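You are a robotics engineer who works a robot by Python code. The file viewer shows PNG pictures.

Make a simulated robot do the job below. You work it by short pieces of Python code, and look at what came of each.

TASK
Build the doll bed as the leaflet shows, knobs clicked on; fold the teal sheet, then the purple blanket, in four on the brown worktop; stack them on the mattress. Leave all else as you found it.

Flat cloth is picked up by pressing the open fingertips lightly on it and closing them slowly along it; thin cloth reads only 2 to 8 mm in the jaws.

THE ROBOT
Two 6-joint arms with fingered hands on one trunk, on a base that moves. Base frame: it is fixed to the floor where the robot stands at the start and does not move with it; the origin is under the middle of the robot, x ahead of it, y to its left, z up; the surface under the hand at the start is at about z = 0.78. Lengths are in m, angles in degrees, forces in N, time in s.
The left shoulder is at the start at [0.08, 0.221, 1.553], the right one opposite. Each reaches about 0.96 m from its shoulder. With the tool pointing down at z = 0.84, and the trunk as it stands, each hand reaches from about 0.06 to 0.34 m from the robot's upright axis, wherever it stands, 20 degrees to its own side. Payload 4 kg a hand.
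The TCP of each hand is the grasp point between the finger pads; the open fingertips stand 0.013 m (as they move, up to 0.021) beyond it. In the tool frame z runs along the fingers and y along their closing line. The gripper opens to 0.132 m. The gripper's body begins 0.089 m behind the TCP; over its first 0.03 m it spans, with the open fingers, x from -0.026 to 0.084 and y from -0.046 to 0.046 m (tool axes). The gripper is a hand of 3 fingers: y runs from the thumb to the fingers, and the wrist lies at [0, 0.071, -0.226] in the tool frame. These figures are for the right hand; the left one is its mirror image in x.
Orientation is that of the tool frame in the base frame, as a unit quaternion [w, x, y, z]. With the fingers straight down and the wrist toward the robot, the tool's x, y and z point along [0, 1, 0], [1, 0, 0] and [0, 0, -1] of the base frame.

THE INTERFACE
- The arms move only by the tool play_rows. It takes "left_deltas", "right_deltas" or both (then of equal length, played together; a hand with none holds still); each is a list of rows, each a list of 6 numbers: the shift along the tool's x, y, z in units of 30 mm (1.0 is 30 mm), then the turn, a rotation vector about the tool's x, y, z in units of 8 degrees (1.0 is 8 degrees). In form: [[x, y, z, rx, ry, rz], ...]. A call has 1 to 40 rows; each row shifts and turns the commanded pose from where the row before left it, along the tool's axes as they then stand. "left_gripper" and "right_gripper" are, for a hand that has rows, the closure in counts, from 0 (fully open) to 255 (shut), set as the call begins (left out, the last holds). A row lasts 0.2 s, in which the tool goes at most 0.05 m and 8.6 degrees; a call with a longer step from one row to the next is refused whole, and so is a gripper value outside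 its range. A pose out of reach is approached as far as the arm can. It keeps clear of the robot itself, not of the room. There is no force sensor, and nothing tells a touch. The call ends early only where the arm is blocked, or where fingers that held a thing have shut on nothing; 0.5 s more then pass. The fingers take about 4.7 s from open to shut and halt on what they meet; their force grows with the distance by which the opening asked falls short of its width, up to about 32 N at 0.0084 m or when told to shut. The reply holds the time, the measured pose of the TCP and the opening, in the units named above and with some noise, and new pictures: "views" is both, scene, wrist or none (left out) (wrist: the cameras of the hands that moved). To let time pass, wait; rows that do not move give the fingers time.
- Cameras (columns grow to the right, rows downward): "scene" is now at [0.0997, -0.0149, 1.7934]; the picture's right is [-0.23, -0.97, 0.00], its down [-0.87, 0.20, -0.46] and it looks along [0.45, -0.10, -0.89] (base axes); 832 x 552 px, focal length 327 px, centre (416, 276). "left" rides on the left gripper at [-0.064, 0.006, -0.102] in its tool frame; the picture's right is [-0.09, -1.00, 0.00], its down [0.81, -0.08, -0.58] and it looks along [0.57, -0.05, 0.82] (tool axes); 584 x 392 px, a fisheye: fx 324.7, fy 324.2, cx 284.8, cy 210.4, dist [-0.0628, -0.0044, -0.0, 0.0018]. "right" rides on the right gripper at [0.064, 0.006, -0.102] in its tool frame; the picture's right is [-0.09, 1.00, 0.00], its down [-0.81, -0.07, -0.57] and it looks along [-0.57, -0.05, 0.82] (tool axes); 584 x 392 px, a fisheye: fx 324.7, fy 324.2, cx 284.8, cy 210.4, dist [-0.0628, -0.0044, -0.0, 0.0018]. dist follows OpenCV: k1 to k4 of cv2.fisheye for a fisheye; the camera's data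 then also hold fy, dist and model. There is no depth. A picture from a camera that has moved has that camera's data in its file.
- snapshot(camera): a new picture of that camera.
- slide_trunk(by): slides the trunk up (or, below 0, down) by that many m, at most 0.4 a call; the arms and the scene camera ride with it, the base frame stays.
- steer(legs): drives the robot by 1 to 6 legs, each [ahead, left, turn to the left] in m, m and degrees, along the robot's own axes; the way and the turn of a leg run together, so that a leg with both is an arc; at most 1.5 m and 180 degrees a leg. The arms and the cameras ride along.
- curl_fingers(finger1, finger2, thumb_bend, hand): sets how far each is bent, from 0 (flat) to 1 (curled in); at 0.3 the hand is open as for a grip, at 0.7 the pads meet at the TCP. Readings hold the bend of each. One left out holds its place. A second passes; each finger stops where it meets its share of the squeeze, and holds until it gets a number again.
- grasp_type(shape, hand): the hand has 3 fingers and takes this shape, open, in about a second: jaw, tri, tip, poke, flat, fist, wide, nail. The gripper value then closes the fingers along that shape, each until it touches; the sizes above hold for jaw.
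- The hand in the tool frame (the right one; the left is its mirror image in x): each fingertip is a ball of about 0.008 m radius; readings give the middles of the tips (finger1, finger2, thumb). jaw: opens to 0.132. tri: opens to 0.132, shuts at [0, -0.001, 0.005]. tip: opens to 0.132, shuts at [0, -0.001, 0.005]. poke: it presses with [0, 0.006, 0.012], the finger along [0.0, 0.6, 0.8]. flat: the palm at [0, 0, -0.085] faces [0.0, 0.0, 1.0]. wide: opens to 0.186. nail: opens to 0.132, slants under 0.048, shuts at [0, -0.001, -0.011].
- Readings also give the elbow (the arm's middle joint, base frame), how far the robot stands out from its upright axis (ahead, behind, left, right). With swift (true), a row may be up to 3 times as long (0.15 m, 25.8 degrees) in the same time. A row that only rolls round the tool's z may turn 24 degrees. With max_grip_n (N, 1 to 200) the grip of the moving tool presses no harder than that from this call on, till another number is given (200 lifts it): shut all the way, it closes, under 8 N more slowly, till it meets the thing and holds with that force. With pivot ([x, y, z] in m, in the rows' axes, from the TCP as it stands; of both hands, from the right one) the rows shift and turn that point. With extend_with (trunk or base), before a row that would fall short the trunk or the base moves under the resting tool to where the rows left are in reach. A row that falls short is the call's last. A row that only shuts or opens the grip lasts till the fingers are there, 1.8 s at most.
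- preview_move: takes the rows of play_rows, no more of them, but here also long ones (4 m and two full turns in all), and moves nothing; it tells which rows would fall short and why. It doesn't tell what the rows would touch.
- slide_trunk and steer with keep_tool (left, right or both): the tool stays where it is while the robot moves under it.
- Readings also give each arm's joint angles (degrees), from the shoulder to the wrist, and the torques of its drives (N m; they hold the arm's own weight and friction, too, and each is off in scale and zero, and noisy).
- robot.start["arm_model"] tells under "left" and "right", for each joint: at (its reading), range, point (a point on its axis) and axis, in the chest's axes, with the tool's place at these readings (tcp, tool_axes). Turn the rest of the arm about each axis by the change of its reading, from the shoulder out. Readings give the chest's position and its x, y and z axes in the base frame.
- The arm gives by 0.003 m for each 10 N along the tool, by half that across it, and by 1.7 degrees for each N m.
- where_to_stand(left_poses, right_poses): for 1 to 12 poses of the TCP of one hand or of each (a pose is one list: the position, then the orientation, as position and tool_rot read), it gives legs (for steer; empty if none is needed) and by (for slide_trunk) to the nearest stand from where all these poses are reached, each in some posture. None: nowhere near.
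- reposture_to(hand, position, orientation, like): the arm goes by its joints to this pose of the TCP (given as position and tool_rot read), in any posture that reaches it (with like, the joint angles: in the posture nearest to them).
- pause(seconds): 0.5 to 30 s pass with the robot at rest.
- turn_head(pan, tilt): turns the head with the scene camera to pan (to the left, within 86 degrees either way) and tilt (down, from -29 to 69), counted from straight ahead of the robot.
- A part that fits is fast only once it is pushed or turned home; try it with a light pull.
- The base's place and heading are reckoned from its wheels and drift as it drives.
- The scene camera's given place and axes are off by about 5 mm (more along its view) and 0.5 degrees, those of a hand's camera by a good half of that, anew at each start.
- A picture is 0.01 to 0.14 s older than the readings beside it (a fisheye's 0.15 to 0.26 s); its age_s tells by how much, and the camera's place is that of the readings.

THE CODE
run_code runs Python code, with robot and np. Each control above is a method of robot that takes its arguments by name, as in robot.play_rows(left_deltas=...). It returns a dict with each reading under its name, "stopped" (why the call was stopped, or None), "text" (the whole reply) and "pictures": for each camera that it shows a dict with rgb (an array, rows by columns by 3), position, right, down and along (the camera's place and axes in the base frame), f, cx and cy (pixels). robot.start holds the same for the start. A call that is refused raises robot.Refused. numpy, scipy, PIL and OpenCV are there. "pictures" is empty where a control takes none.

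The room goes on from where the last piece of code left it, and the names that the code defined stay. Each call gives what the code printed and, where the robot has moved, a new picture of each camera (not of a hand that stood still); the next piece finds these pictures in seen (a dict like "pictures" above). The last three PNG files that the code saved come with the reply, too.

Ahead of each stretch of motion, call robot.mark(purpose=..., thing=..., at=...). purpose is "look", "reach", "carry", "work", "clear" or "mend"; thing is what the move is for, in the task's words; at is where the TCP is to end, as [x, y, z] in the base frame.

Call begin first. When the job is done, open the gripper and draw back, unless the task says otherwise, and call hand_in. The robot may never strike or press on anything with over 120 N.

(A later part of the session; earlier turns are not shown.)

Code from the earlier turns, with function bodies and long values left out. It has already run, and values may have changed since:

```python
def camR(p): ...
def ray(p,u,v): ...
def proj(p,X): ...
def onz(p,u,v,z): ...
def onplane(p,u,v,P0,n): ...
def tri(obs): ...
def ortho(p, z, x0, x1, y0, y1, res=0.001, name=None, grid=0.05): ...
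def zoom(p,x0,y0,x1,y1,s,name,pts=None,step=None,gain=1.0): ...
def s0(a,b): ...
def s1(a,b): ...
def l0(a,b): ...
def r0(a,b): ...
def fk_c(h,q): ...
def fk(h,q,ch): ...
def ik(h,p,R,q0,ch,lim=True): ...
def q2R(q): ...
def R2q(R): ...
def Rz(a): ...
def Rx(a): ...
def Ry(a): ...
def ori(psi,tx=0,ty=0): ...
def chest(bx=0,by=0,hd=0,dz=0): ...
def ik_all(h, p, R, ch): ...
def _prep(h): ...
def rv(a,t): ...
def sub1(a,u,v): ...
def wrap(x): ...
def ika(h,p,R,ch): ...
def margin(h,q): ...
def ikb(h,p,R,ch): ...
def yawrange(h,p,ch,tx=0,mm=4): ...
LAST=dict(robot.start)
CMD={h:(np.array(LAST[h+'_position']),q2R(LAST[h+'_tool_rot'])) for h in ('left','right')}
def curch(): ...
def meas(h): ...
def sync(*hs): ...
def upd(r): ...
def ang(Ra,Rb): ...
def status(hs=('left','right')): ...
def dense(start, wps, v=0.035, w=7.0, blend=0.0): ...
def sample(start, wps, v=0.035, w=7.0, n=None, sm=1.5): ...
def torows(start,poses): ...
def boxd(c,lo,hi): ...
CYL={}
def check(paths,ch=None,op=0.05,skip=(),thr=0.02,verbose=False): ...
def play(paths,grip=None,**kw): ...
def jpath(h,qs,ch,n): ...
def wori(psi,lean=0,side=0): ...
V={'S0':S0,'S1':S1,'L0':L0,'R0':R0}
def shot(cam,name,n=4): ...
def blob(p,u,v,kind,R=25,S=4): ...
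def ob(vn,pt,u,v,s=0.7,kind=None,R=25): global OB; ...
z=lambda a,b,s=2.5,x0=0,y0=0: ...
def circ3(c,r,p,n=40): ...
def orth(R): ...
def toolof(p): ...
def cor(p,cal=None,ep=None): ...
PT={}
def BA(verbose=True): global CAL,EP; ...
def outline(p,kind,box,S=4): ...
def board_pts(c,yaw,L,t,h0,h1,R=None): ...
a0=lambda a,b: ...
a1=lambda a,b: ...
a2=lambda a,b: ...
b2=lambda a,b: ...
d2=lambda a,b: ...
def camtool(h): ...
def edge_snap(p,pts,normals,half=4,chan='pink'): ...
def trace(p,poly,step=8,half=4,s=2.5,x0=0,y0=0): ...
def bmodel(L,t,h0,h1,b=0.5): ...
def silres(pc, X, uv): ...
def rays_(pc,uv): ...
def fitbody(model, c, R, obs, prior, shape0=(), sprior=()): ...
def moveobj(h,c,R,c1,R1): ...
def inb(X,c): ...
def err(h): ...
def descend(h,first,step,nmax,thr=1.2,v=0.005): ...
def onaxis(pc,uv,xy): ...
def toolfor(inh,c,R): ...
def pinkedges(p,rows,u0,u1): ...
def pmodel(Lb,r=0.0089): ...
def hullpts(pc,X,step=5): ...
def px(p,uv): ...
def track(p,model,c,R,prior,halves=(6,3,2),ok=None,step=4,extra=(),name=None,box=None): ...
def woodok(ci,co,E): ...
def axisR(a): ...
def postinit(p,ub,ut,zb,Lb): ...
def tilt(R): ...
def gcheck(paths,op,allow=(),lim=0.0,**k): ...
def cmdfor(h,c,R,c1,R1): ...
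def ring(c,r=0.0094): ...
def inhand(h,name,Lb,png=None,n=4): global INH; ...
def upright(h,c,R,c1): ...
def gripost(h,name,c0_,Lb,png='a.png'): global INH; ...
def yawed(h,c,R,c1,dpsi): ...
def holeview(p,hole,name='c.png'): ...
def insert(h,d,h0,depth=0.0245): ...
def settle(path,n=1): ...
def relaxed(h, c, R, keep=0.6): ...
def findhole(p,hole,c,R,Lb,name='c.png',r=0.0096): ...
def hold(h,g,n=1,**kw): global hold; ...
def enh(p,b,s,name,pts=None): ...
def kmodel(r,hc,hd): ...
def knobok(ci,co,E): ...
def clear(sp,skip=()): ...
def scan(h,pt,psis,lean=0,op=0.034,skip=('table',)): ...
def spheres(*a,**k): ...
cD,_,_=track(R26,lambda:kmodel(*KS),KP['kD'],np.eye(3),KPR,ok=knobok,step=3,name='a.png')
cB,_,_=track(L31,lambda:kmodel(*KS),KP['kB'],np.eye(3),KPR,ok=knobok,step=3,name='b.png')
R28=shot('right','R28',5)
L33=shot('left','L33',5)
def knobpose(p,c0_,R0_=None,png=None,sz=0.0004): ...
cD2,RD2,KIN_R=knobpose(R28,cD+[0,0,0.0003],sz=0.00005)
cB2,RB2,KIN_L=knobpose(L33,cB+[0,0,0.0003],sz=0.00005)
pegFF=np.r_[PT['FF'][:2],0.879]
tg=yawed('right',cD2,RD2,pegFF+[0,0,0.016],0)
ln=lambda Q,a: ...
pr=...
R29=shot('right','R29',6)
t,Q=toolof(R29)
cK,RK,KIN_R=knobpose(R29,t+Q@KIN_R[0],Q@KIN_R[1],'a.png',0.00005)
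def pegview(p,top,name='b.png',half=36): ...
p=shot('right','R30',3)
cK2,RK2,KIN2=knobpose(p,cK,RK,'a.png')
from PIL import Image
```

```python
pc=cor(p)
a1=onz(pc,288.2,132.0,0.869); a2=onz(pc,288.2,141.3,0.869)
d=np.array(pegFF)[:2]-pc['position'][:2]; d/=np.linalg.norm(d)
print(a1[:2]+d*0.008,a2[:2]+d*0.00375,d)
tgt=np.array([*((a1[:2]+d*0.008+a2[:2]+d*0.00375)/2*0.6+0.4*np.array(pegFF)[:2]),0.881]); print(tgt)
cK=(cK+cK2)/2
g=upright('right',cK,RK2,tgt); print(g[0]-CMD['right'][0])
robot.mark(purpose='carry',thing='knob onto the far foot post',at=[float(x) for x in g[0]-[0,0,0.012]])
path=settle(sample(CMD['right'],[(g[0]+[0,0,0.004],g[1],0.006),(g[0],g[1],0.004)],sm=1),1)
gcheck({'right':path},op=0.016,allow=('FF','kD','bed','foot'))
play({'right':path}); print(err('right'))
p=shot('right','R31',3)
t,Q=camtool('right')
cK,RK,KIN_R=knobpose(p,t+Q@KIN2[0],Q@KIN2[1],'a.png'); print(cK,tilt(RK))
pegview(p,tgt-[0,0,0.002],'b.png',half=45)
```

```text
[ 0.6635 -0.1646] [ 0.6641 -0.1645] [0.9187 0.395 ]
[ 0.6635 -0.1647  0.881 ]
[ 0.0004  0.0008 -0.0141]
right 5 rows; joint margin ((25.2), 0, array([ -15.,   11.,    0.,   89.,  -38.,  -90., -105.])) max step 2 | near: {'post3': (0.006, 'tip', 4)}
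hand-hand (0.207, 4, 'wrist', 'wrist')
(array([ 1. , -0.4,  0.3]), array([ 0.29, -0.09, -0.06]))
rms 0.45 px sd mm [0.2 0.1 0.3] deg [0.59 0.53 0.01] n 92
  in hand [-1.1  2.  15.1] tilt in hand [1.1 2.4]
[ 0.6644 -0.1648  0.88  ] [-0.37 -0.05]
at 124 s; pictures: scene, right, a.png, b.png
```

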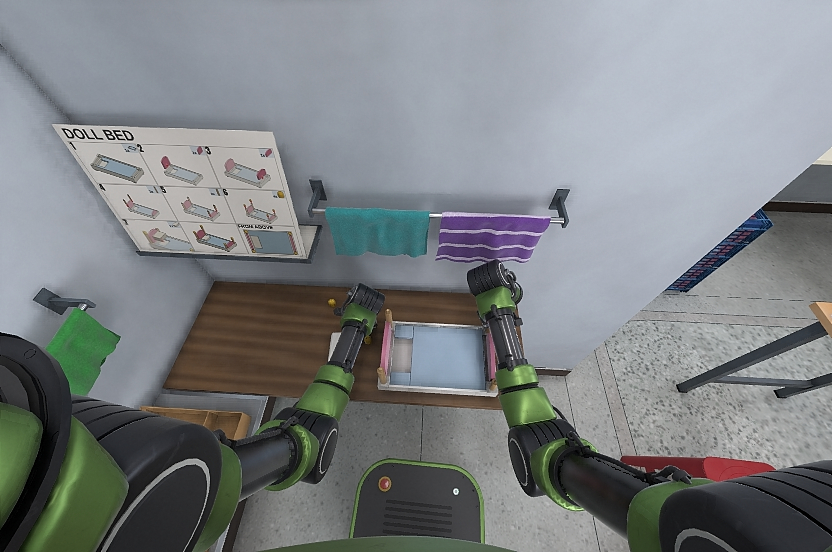

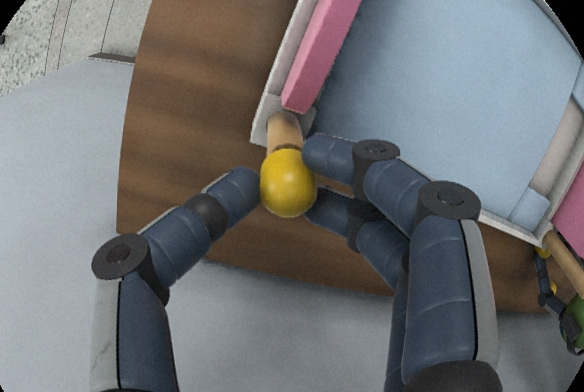

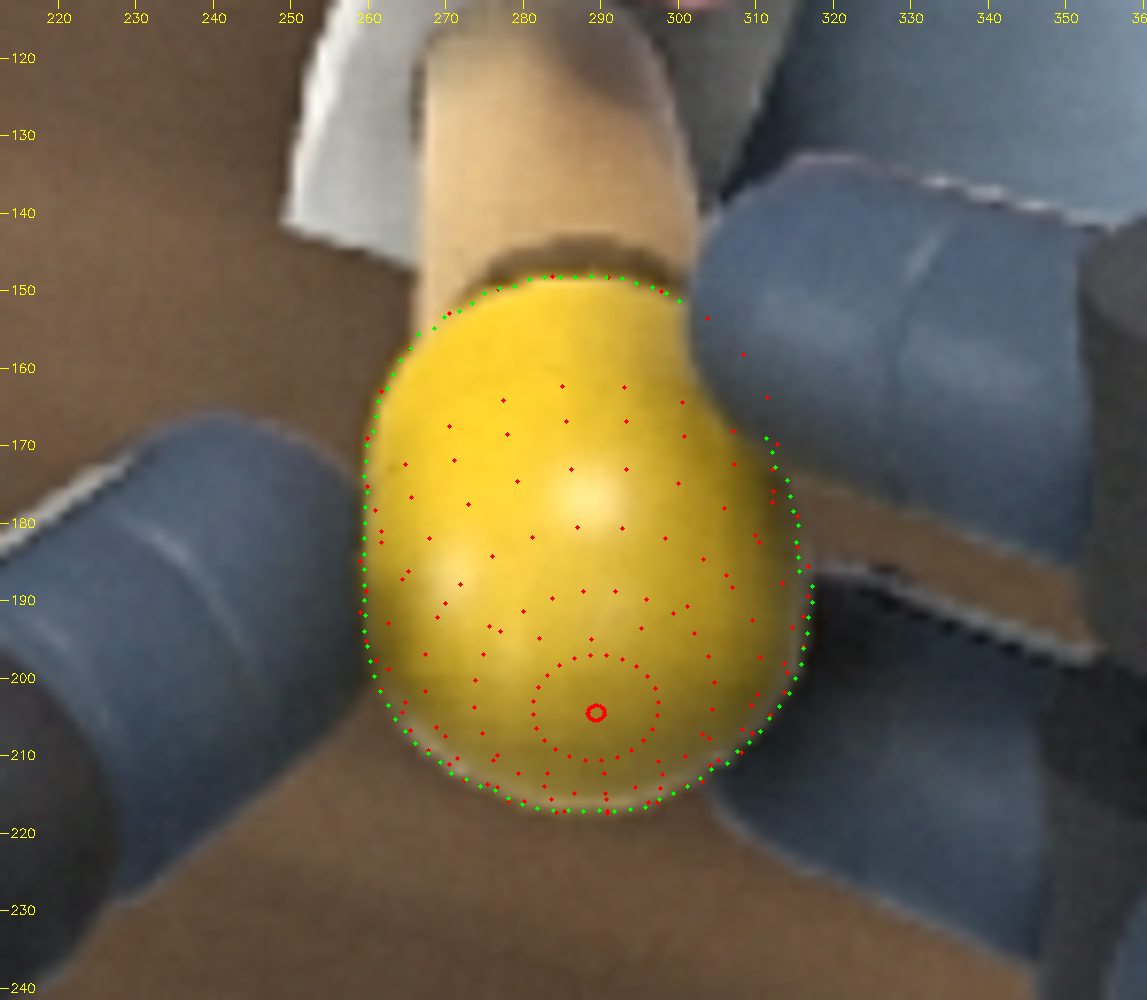

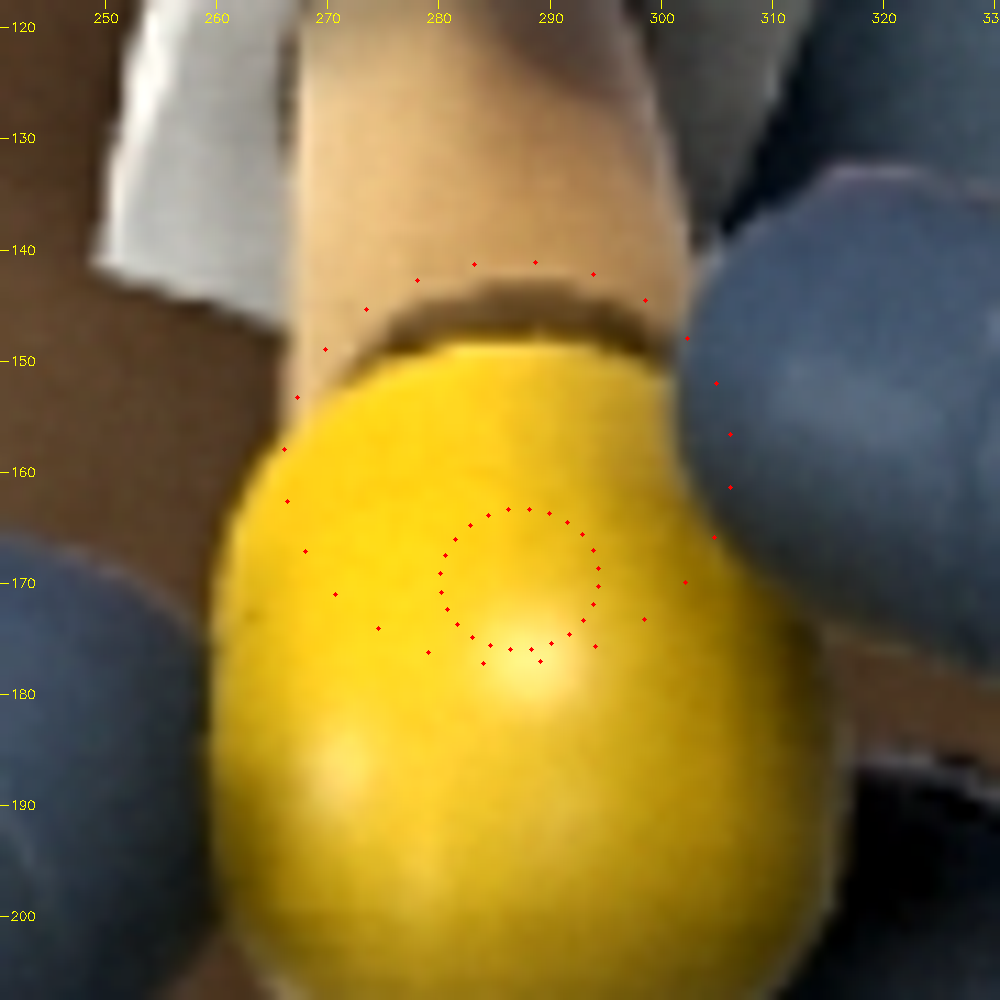

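```python
pc=cor(p); a1=onz(pc,287.3,143.0,0.869); d=np.array(pegFF)[:2]-pc['position'][:2]; d/=np.linalg.norm(d)
pg=a1[:2]+d*0.008; print(pg,cK)
dd=np.r_[pg-cK[:2],0]*0.8; print(dd)
P,Q=CMD['right']
robot.mark(purpose='work',thing='press the knob onto the far foot post',at=[float(x) for x in P+dd-[0,0,0.012]])
play({'right':[(P+dd-[0,0,0.001],Q),(P+dd-[0,0,0.004],Q)]}); print(err('right'),LAST['right_opening'],LAST['right_joint torques'])
if err('right')[0][2]<1.8: descend('right',0.003,0.003,2,thr=1.2)
p=shot('right','R32',3)
t,Q=camtool('right')
cK,RK,KIN_R2=knobpose(p,t+Q@KIN_R[0],Q@KIN_R[1],'a.png'); print(cK,tilt(RK))
```

```text
[ 0.663  -0.1637] [ 0.6644 -0.1648  0.88  ]
[-0.0011  0.0009  0.    ]
(array([ 0.4, -0.5,  0.6]), array([ 0.27, -0.06, -0.03])) 0.016 [0.03, 13.48, -0.28, 5.62, -0.61, 0.27, -0.09]
z 0.8877 (array([ 0.4, -0.2,  0.3]), array([ 0.27, -0.07, -0.06])) 0.016 [0.05, 13.0, -0.51, 5.82, -0.63, 0.29, -0.03]
z 0.8847 (array([ 0.4, -0.1,  1.3]), array([ 0.27, -0.1 , -0.05])) 0.0162 [0.2, 12.68, 0.11, 5.57, -0.46, 0.11, -0.08]
rms 0.44 px sd mm [0.2 0.1 0.3] deg [0.59 0.63 0.01] n 90
  in hand [-1.1  1.8 14.8] tilt in hand [0.7 3.9]
[ 0.6628 -0.1638  0.8712] [-0.7   1.51]
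at 126 s; pictures: scene, right, a.png
```

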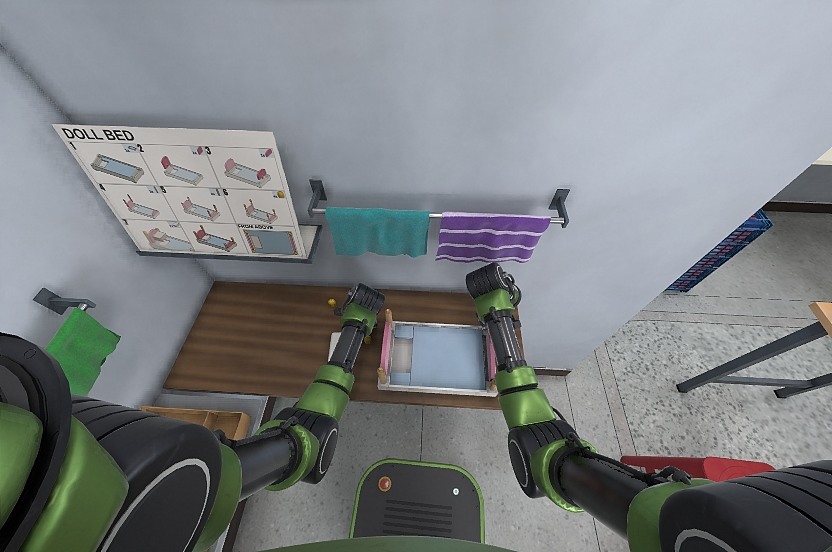

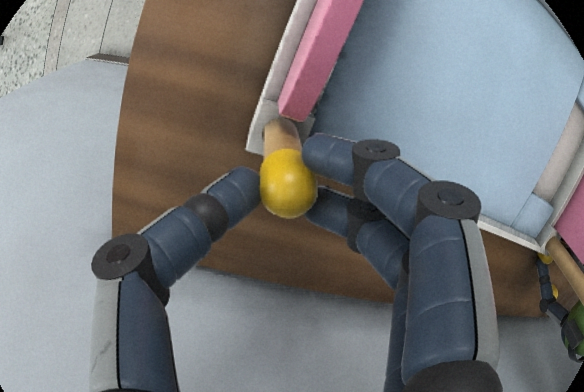

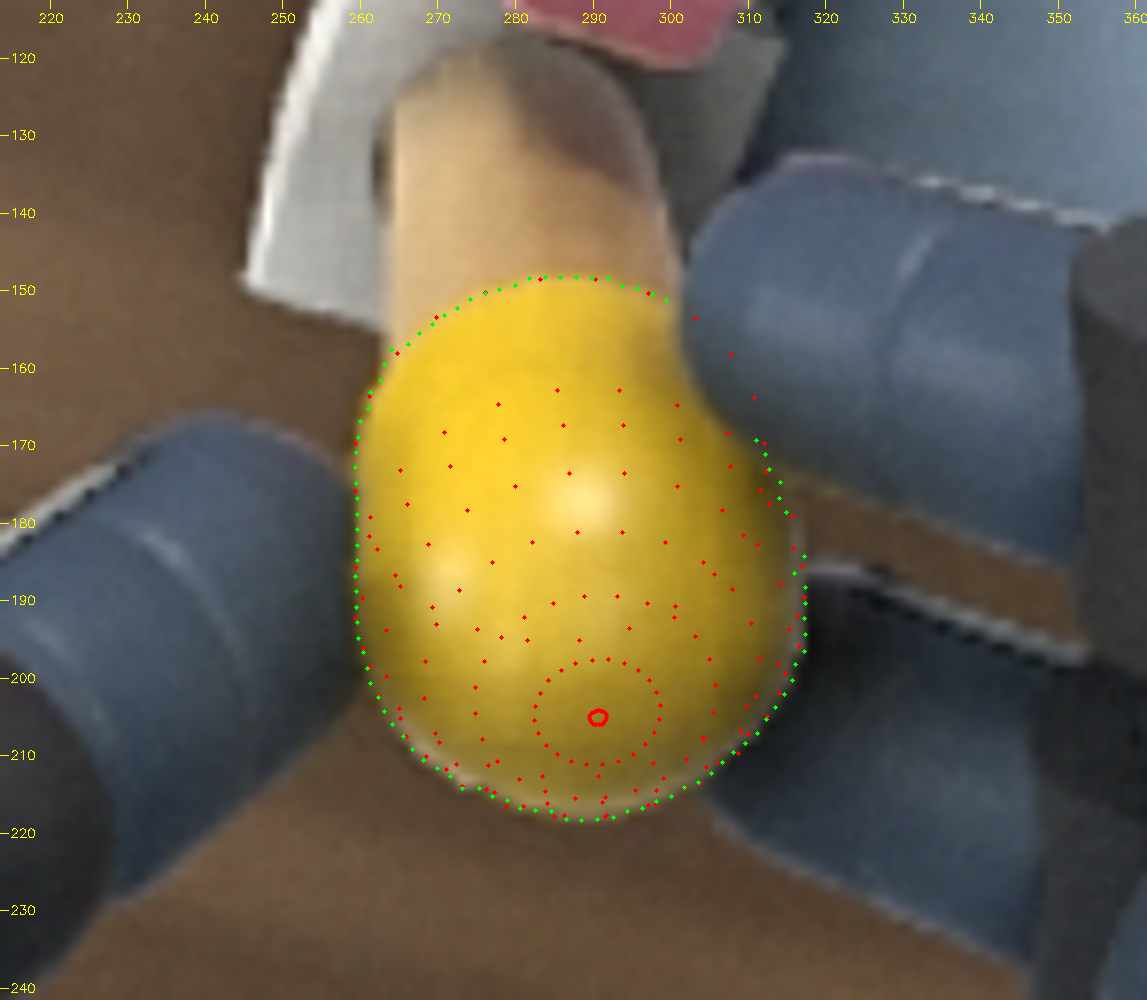

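```python
def kstate(h,name,KIN,png='a.png'):
    p=shot(h,name,3); t,Q=camtool(h)
    c,R,K=knobpose(p,t+Q@KIN[0],Q@KIN[1],png,sz=0.002); print('knob',c,tilt(R)); return c,R,K
P,Q=CMD['right']
play({'right':[(P,Q),(P-[0,0,0.001],Q),(P-[0,0,0.002],Q)]},grip={'right':255}); print(err('right'),LAST['right_opening'],LAST['right_joint torques'],camtool('right')[0])
for i in range(2):
    P,Q=CMD['right']; play({'right':[(P-[0,0,0.0025],Q)]}); print(err('right'),LAST['right_opening'],LAST['right_joint torques'],camtool('right')[0])
cK,RK,K3=kstate('right','R33',KIN_R2)
```

```text
(array([ 0.4, -0. ,  1.5]), array([ 0.31, -0.11, -0.04])) 0.0149 [0.14, 11.7, -0.3, 4.63, -0.37, 0.12, -0.08] [ 0.6631 -0.1662  0.8842]
(array([0.9, 0.1, 3. ]), array([ 0.35, -0.21, -0.05])) 0.0155 [0.88, 11.4, -0.17, 3.8, -0.18, 0.12, -0.15] [ 0.6636 -0.1661  0.8832]
(array([0.8, 0.4, 4.6]), array([ 0.35, -0.29, -0.04])) 0.0155 [0.14, 9.72, -0.05, 2.44, 0.07, -0.04, -0.09] [ 0.6635 -0.1658  0.8823]
rms 0.65 px sd mm [0.2 0.2 0.6] deg [0.84 1.83 0.01] n 87
  in hand [-1.1  3.3 13.8] tilt in hand [-5.8  3.5]
knob [ 0.6626 -0.162   0.8686] [5.11 4.07]
at 129 s; pictures: scene, right, a.png
```

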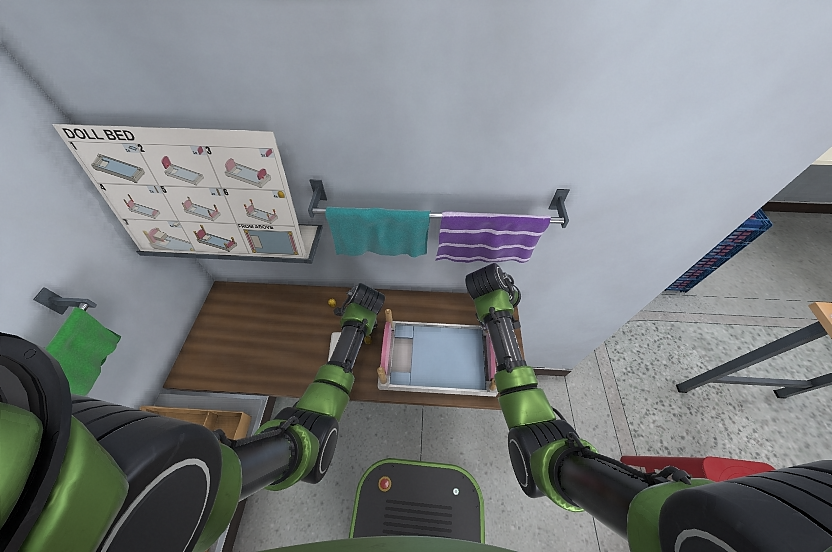

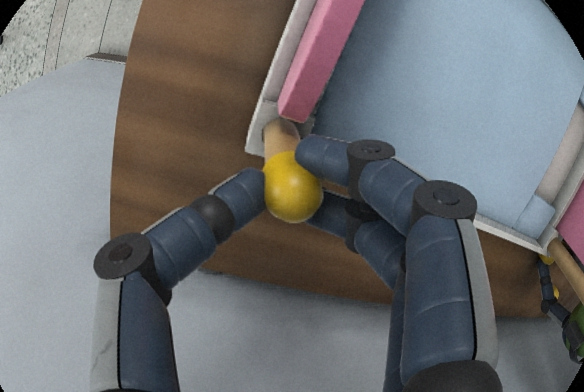

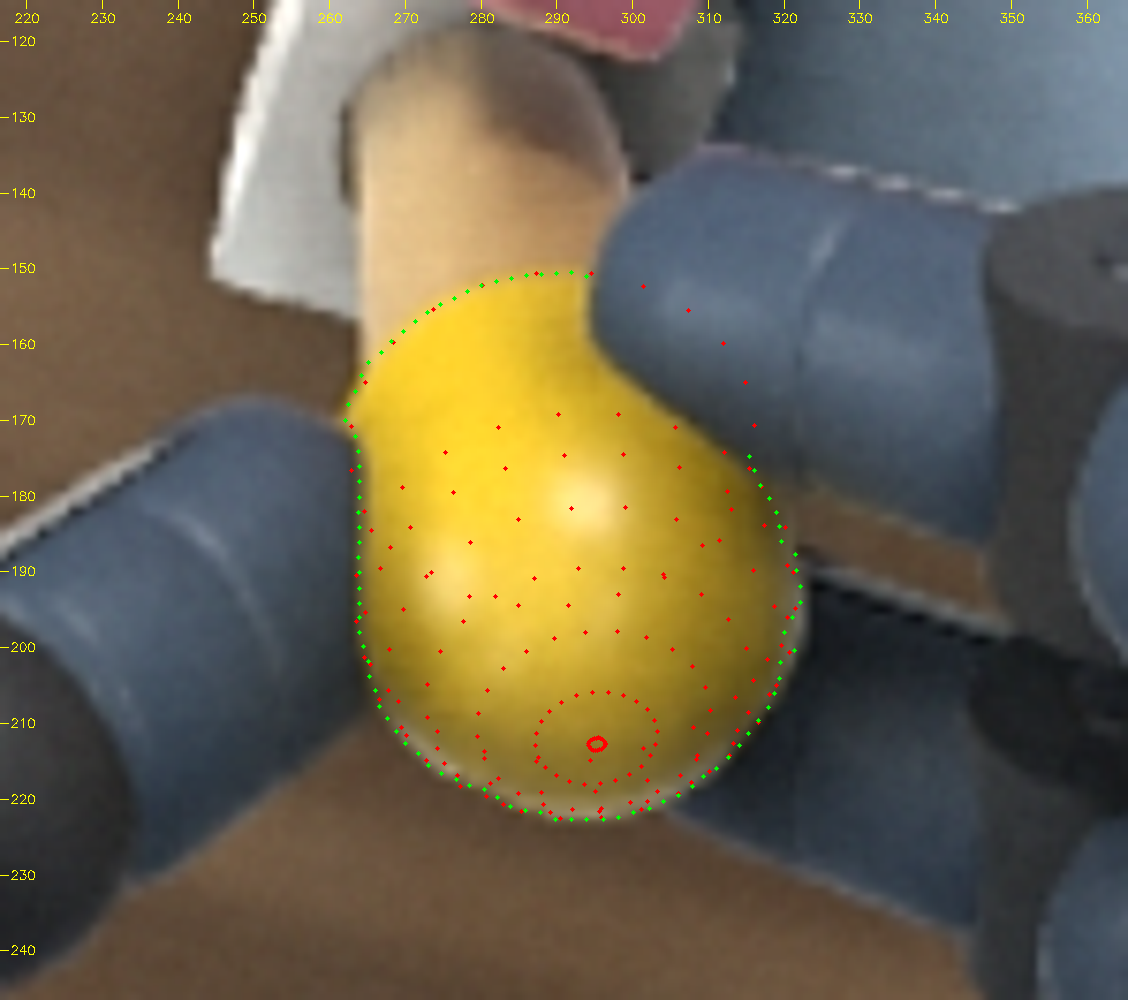

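```python
for i in range(4):
    P,Q=CMD['right']; dl=-Q[:,1]*0.0006 if i<2 else 0
    play({'right':[(P+dl-[0,0,0.002],Q)]}); print(err('right'),LAST['right_opening'],LAST['right_joint torques'],camtool('right')[0])
cK,RK,K4=kstate('right','R34',KIN_R2)
```

```text
(array([2. , 0.5, 5.5]), array([ 0.44, -0.33, -0.02])) 0.016 [0.19, 7.92, -0.09, 2.05, -0.06, 0.06, -0.06] [ 0.665  -0.1663  0.8812]
(array([2.1, 0.3, 7. ]), array([ 0.46, -0.41, -0.02])) 0.0162 [1.29, 6.38, -0.59, 2.02, 0.22, 0.03, -0.21] [ 0.6653 -0.1669  0.8807]
(array([ 2.1, -0.2,  8.1]), array([ 0.43, -0.46, -0.03])) 0.0164 [0.08, 4.97, -0.27, 0.49, 0.52, -0.05, -0.04] [ 0.6654 -0.1675  0.8798]
(array([2.1, 0.5, 9. ]), array([ 0.42, -0.46, -0.03])) 0.0168 [0.6, 5.55, -0.96, 0.12, 0.76, -0.08, -0.07] [ 0.6653 -0.1667  0.8787]
rms 0.77 px sd mm [0.3 0.2 0.5] deg [0.8  0.73 0.01] n 85
  in hand [-4.9  2.4 18.1] tilt in hand [0.3 1.1]
knob [ 0.6682 -0.1618  0.8606] [ 0.55 -0.94]
at 133 s; pictures: scene, right, a.png
```

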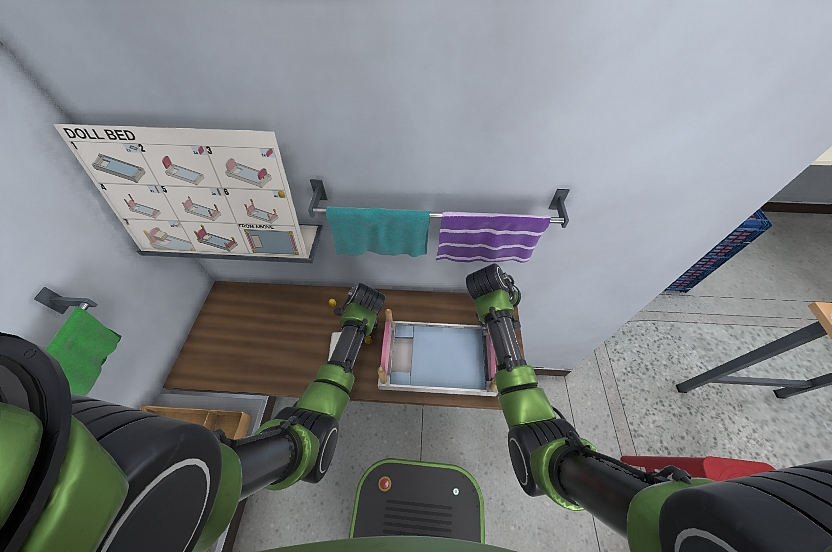

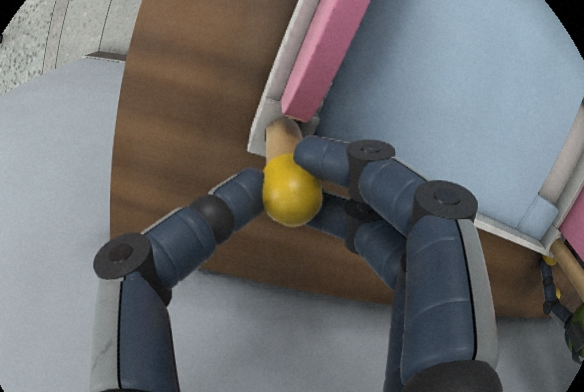

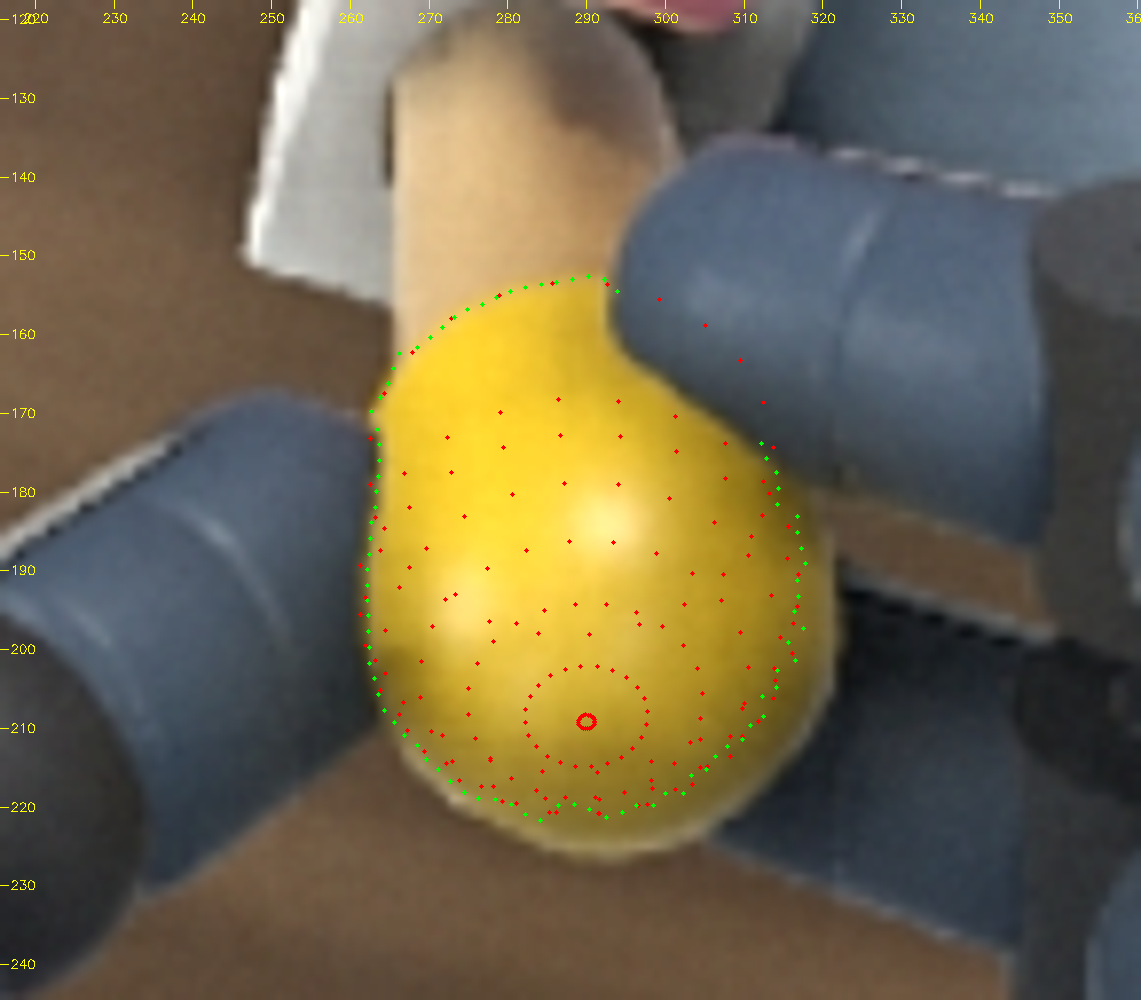

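```python
P,Q=CMD['right']; t,_=camtool('right')
robot.mark(purpose='work',thing='light pull on the knob to check its click',at=[float(x) for x in P+[0,0,0.02]])
dl=Q[:,1]*0.0012
path=settle(sample(CMD['right'],[(P+dl+[0,0,0.0115+0.009],Q,0.007)],sm=1),1)
play({'right':path},grip={'right':226}); print(err('right'),LAST['right_opening'],camtool('right')[0])
p=shot('right','R35',3)
enh(p,(240,90,340,230),7,'a.png'); enh(V['R31'],(240,90,340,230),7,'b.png')
pl=shot('left','Lx',2); print(proj(cor(pl),np.array(pegFF)))
Image.fromarray(np.asarray(pl['rgb']).astype(np.uint8)).resize((1168,784)).save('c.png')
```

```text
(array([ 0.2, -0.4,  0.6]), array([ 0.27, -0.13, -0.04])) 0.0137 [ 0.6629 -0.1666  0.8908]
[ 95.8066 458.5114]
at 134 s; pictures: scene, right, a.png, b.png, c.png
```

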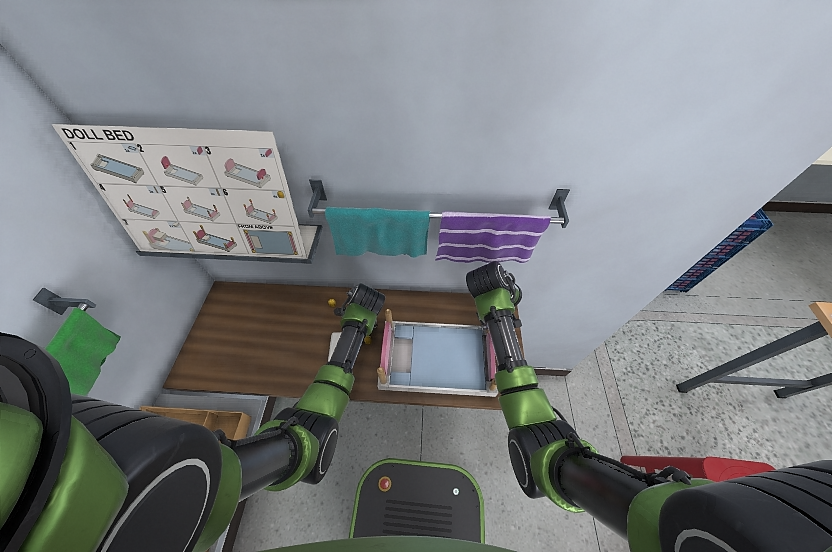

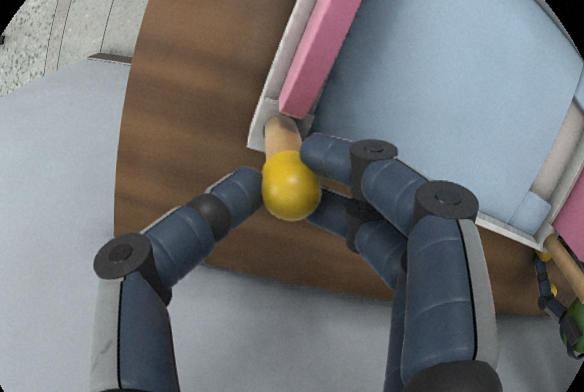

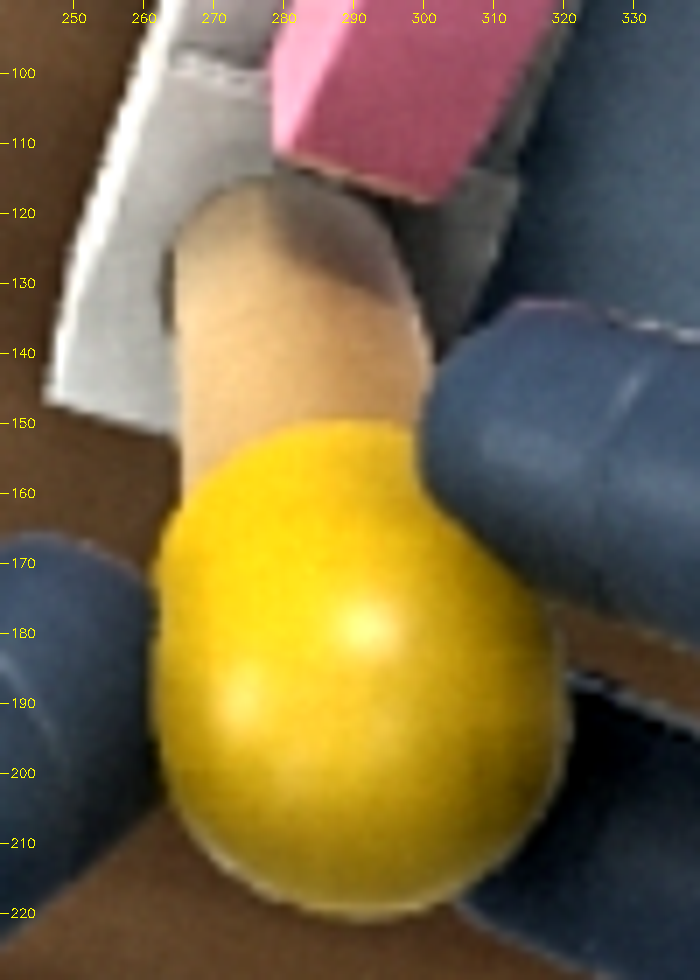

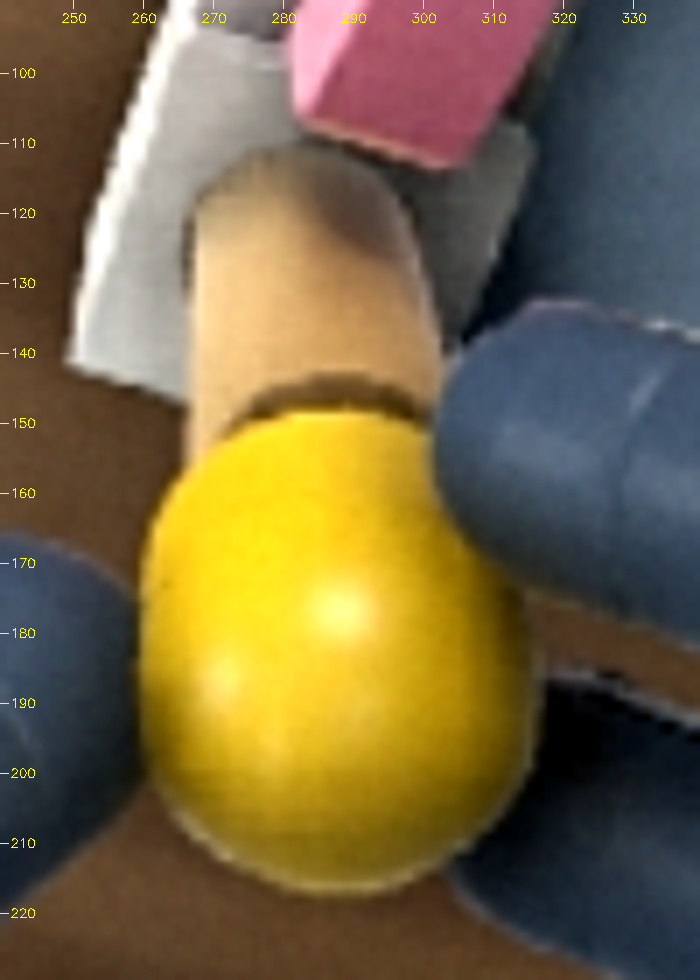

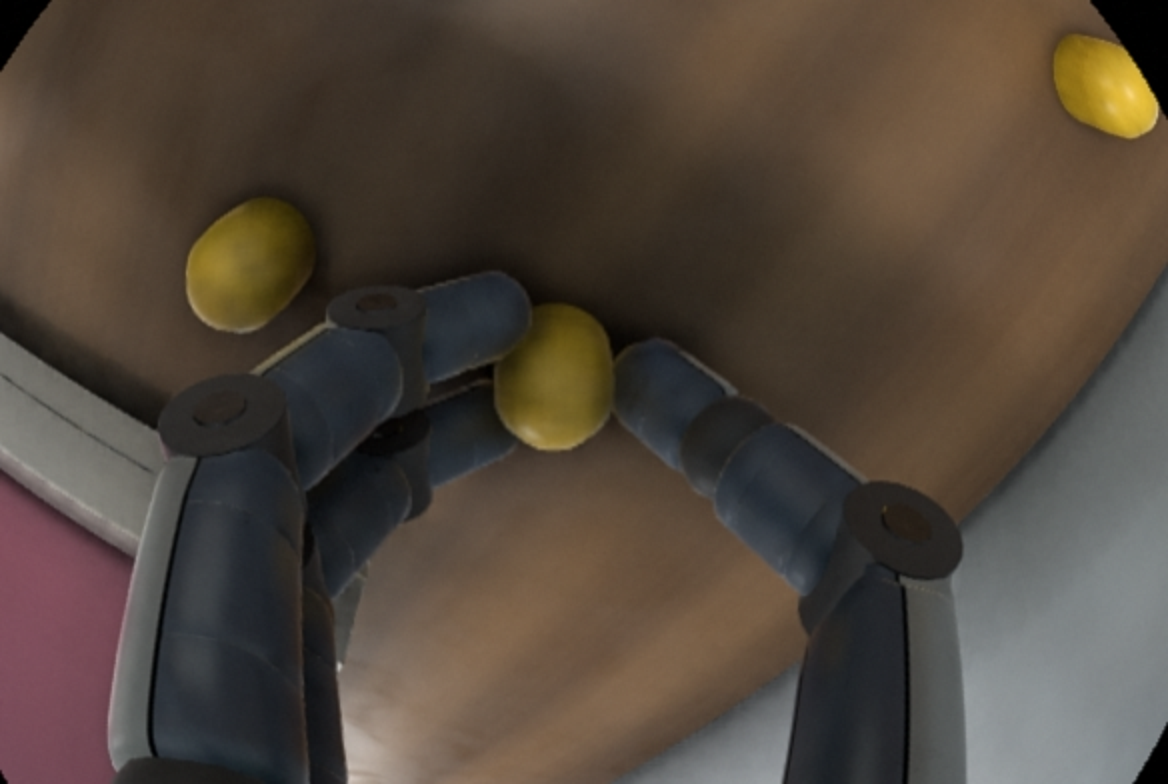

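```python
cK,RK,K5=kstate('right','R35',KIN_R2,'a.png')
p=V['R35']; pc=cor(p)
ctr=np.array([cK[0],cK[1],0.869])
for c_ in (ctr,np.array([*pg,0.869])):
    uv=proj(pc,ring(c_,0.008)); print(uv[np.argmin(uv[:,1])])
enh(p,(260,130,320,170),16,'b.png',proj(pc,ring(ctr,0.008)))
```

```text
rms 0.53 px sd mm [0.2 0.1 0.4] deg [0.6  0.54 0.01] n 92
  in hand [-0.7  2.8 12.3] tilt in hand [0.7 4. ]
knob [ 0.6619 -0.1634  0.8786] [-0.78  1.62]
[289.4328 147.4802]
[287.855  149.6197]
at 134 s; pictures: a.png, b.png
```

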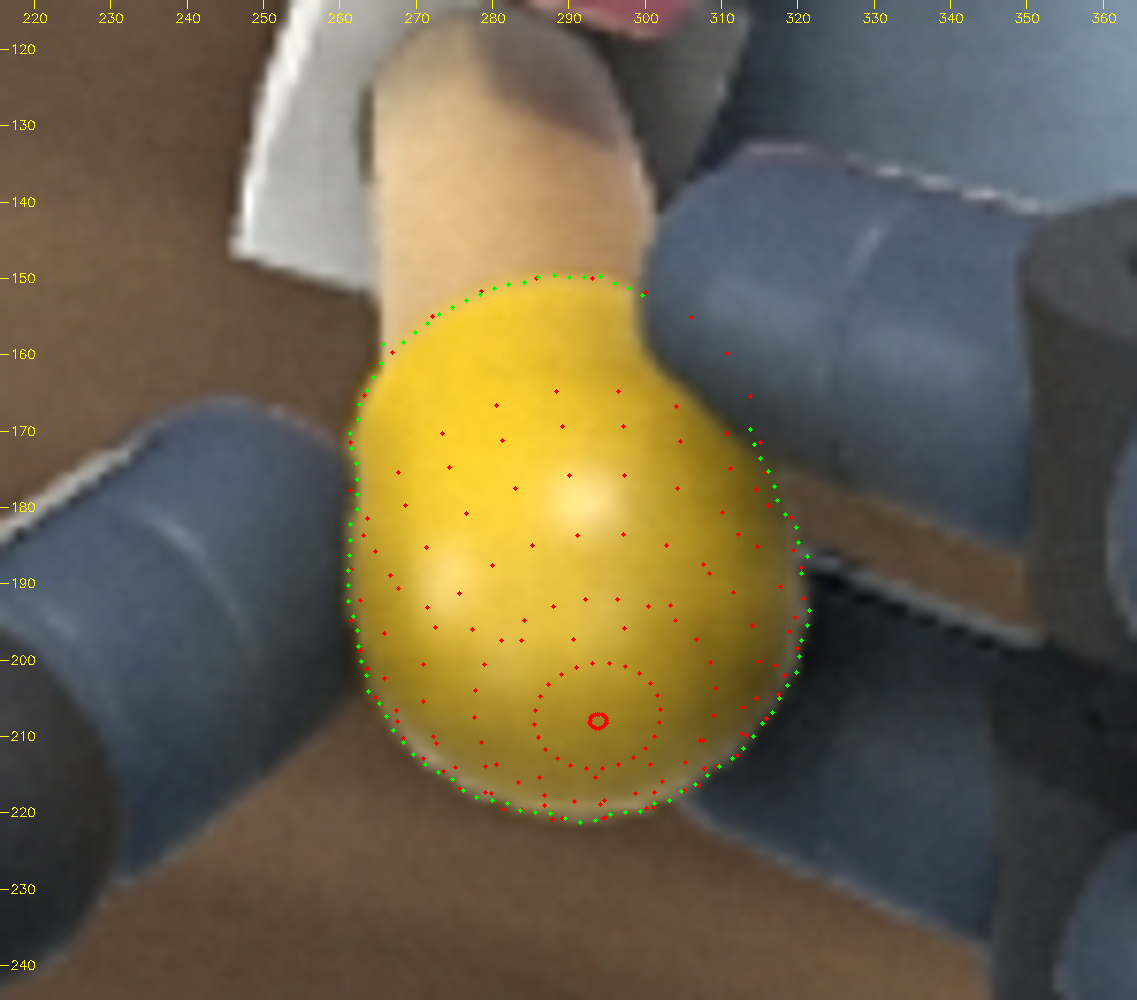

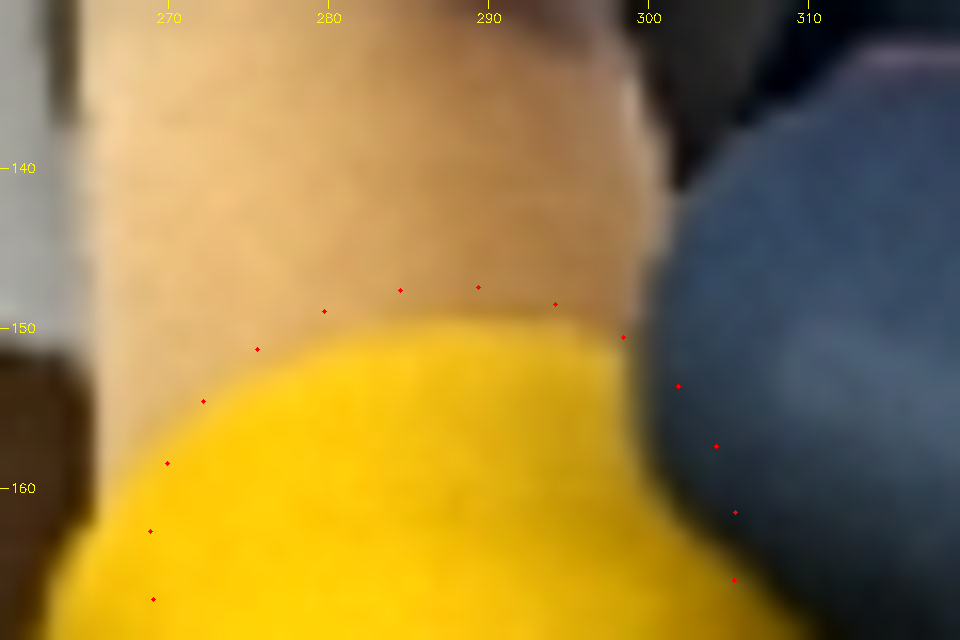

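```python
P,Q=CMD['right']
play({'right':[(P+[0,0,0.005],Q)]*2}); print(err('right'),LAST['right_opening'],camtool('right')[0])
p=shot('right','R36',3); pc=cor(p)
enh(p,(240,90,340,230),7,'a.png',proj(pc,ring(ctr,0.008)))
```

```text
(array([-0.1, -0.3,  0.4]), array([ 0.28, -0.08, -0.06])) 0.0141 [ 0.6626 -0.1665  0.8956]
at 135 s; pictures: scene, right, a.png
```

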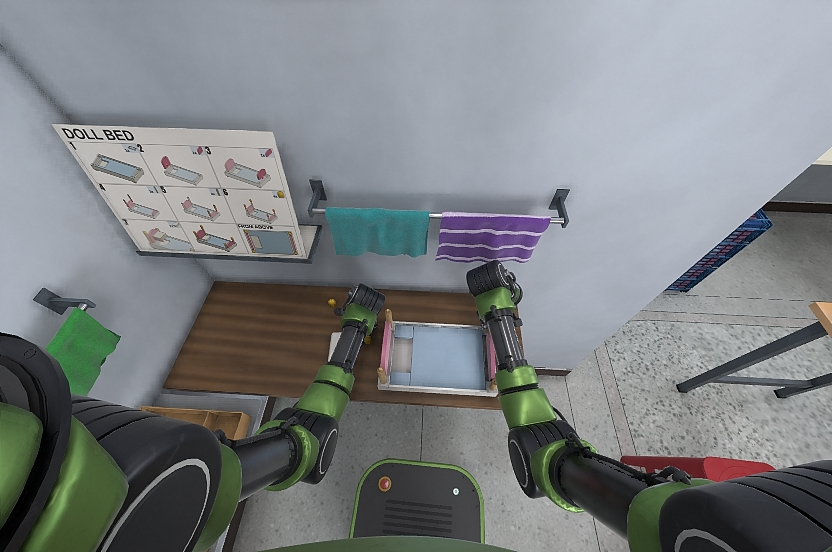

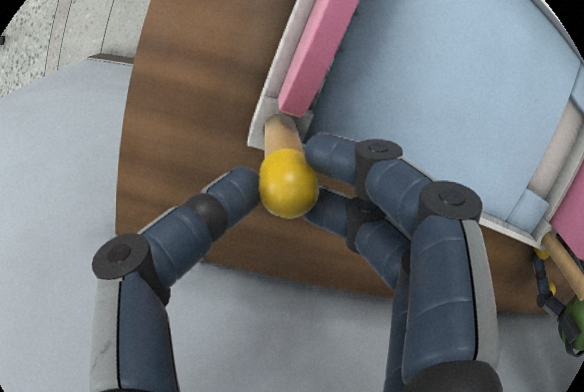

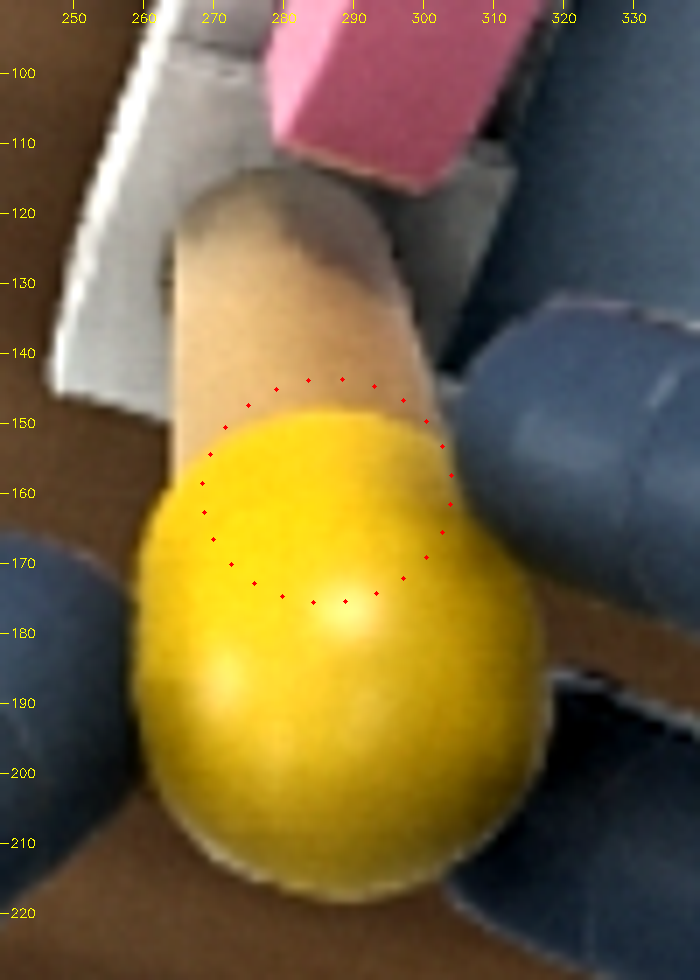

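```python
P,Q=CMD['right']
play({'right':sample(CMD['right'],[(P-[0,0,0.0145],Q,0.006)],sm=1)}); print(err('right'),camtool('right')[0])
robot.mark(purpose='clear',thing='far foot knob',at=[0.67,-0.40,0.93])
P,Q=CMD['right']
play({'right':[(P,Q),(P+[0,0,0.001],Q),(P+[0,0,0.003],Q),(P+[0,0,0.005],Q)]},grip={'right':185}); print(err('right'),LAST['right_opening'])
p=shot('right','R37',3)
c,R,K=knobpose(p,np.array([0.663,-0.164,0.870]),Q@KIN_R2[1],'a.png',sz=0.003); print(c,tilt(R))
print(CYL, KIN_L, cB2)
```

```text
(array([-0.1, -0.5,  0.7]), array([ 0.28, -0.12, -0.05])) [ 0.6626 -0.1667  0.8814]
(array([ 0.1, -0.5,  0.3]), array([ 0.29, -0.08, -0.04])) 0.0355
rms 0.36 px sd mm [0.2 0.1 0.4] deg [0.45 0.82 0.01] n 101
  in hand [-2.   0.5 13.6] tilt in hand [1.2 2.3]
[ 0.664  -0.1649  0.8725] [-0.37 -0.14]
{'post1': (np.float64(0.48744960065848203), np.float64(0.12411884746877583), 0.921, 0.009), 'post2': (np.float64(0.49733976866853175), np.float64(-0.17062644621047118), 0.879, 0.009), 'post3': (np.float64(0.663183903412385), np.float64(-0.16494582334738483), 0.879, 0.009), 'post4': (np.float64(0.6533361734982209), np.float64(0.12959978982138115), 0.921, 0.009), 'kA': (np.float64(0.6170612689441466), np.float64(0.1953541673167249), 0.8, 0.011), 'kB': (np.float64(0.6791646987514384), np.float64(0.20705939692504338), 0.8, 0.011), 'kC': (np.float64(0.7349799342926319), np.float64(0.33565175930973445), 0.8, 0.011), 'kD': (np.float64(0.7238), np.float64(-0.1822), 0.8, 0.011)} (array([0.0007, 0.0026, 0.0143]), array([[ 1.    ,  0.0001,  0.0058],
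       [-0.0001, -0.9998,  0.0181],
       [ 0.0058, -0.0181, -0.9998]])) [0.6791 0.2061 0.7795]
at 138 s; pictures: scene, right, a.png
```

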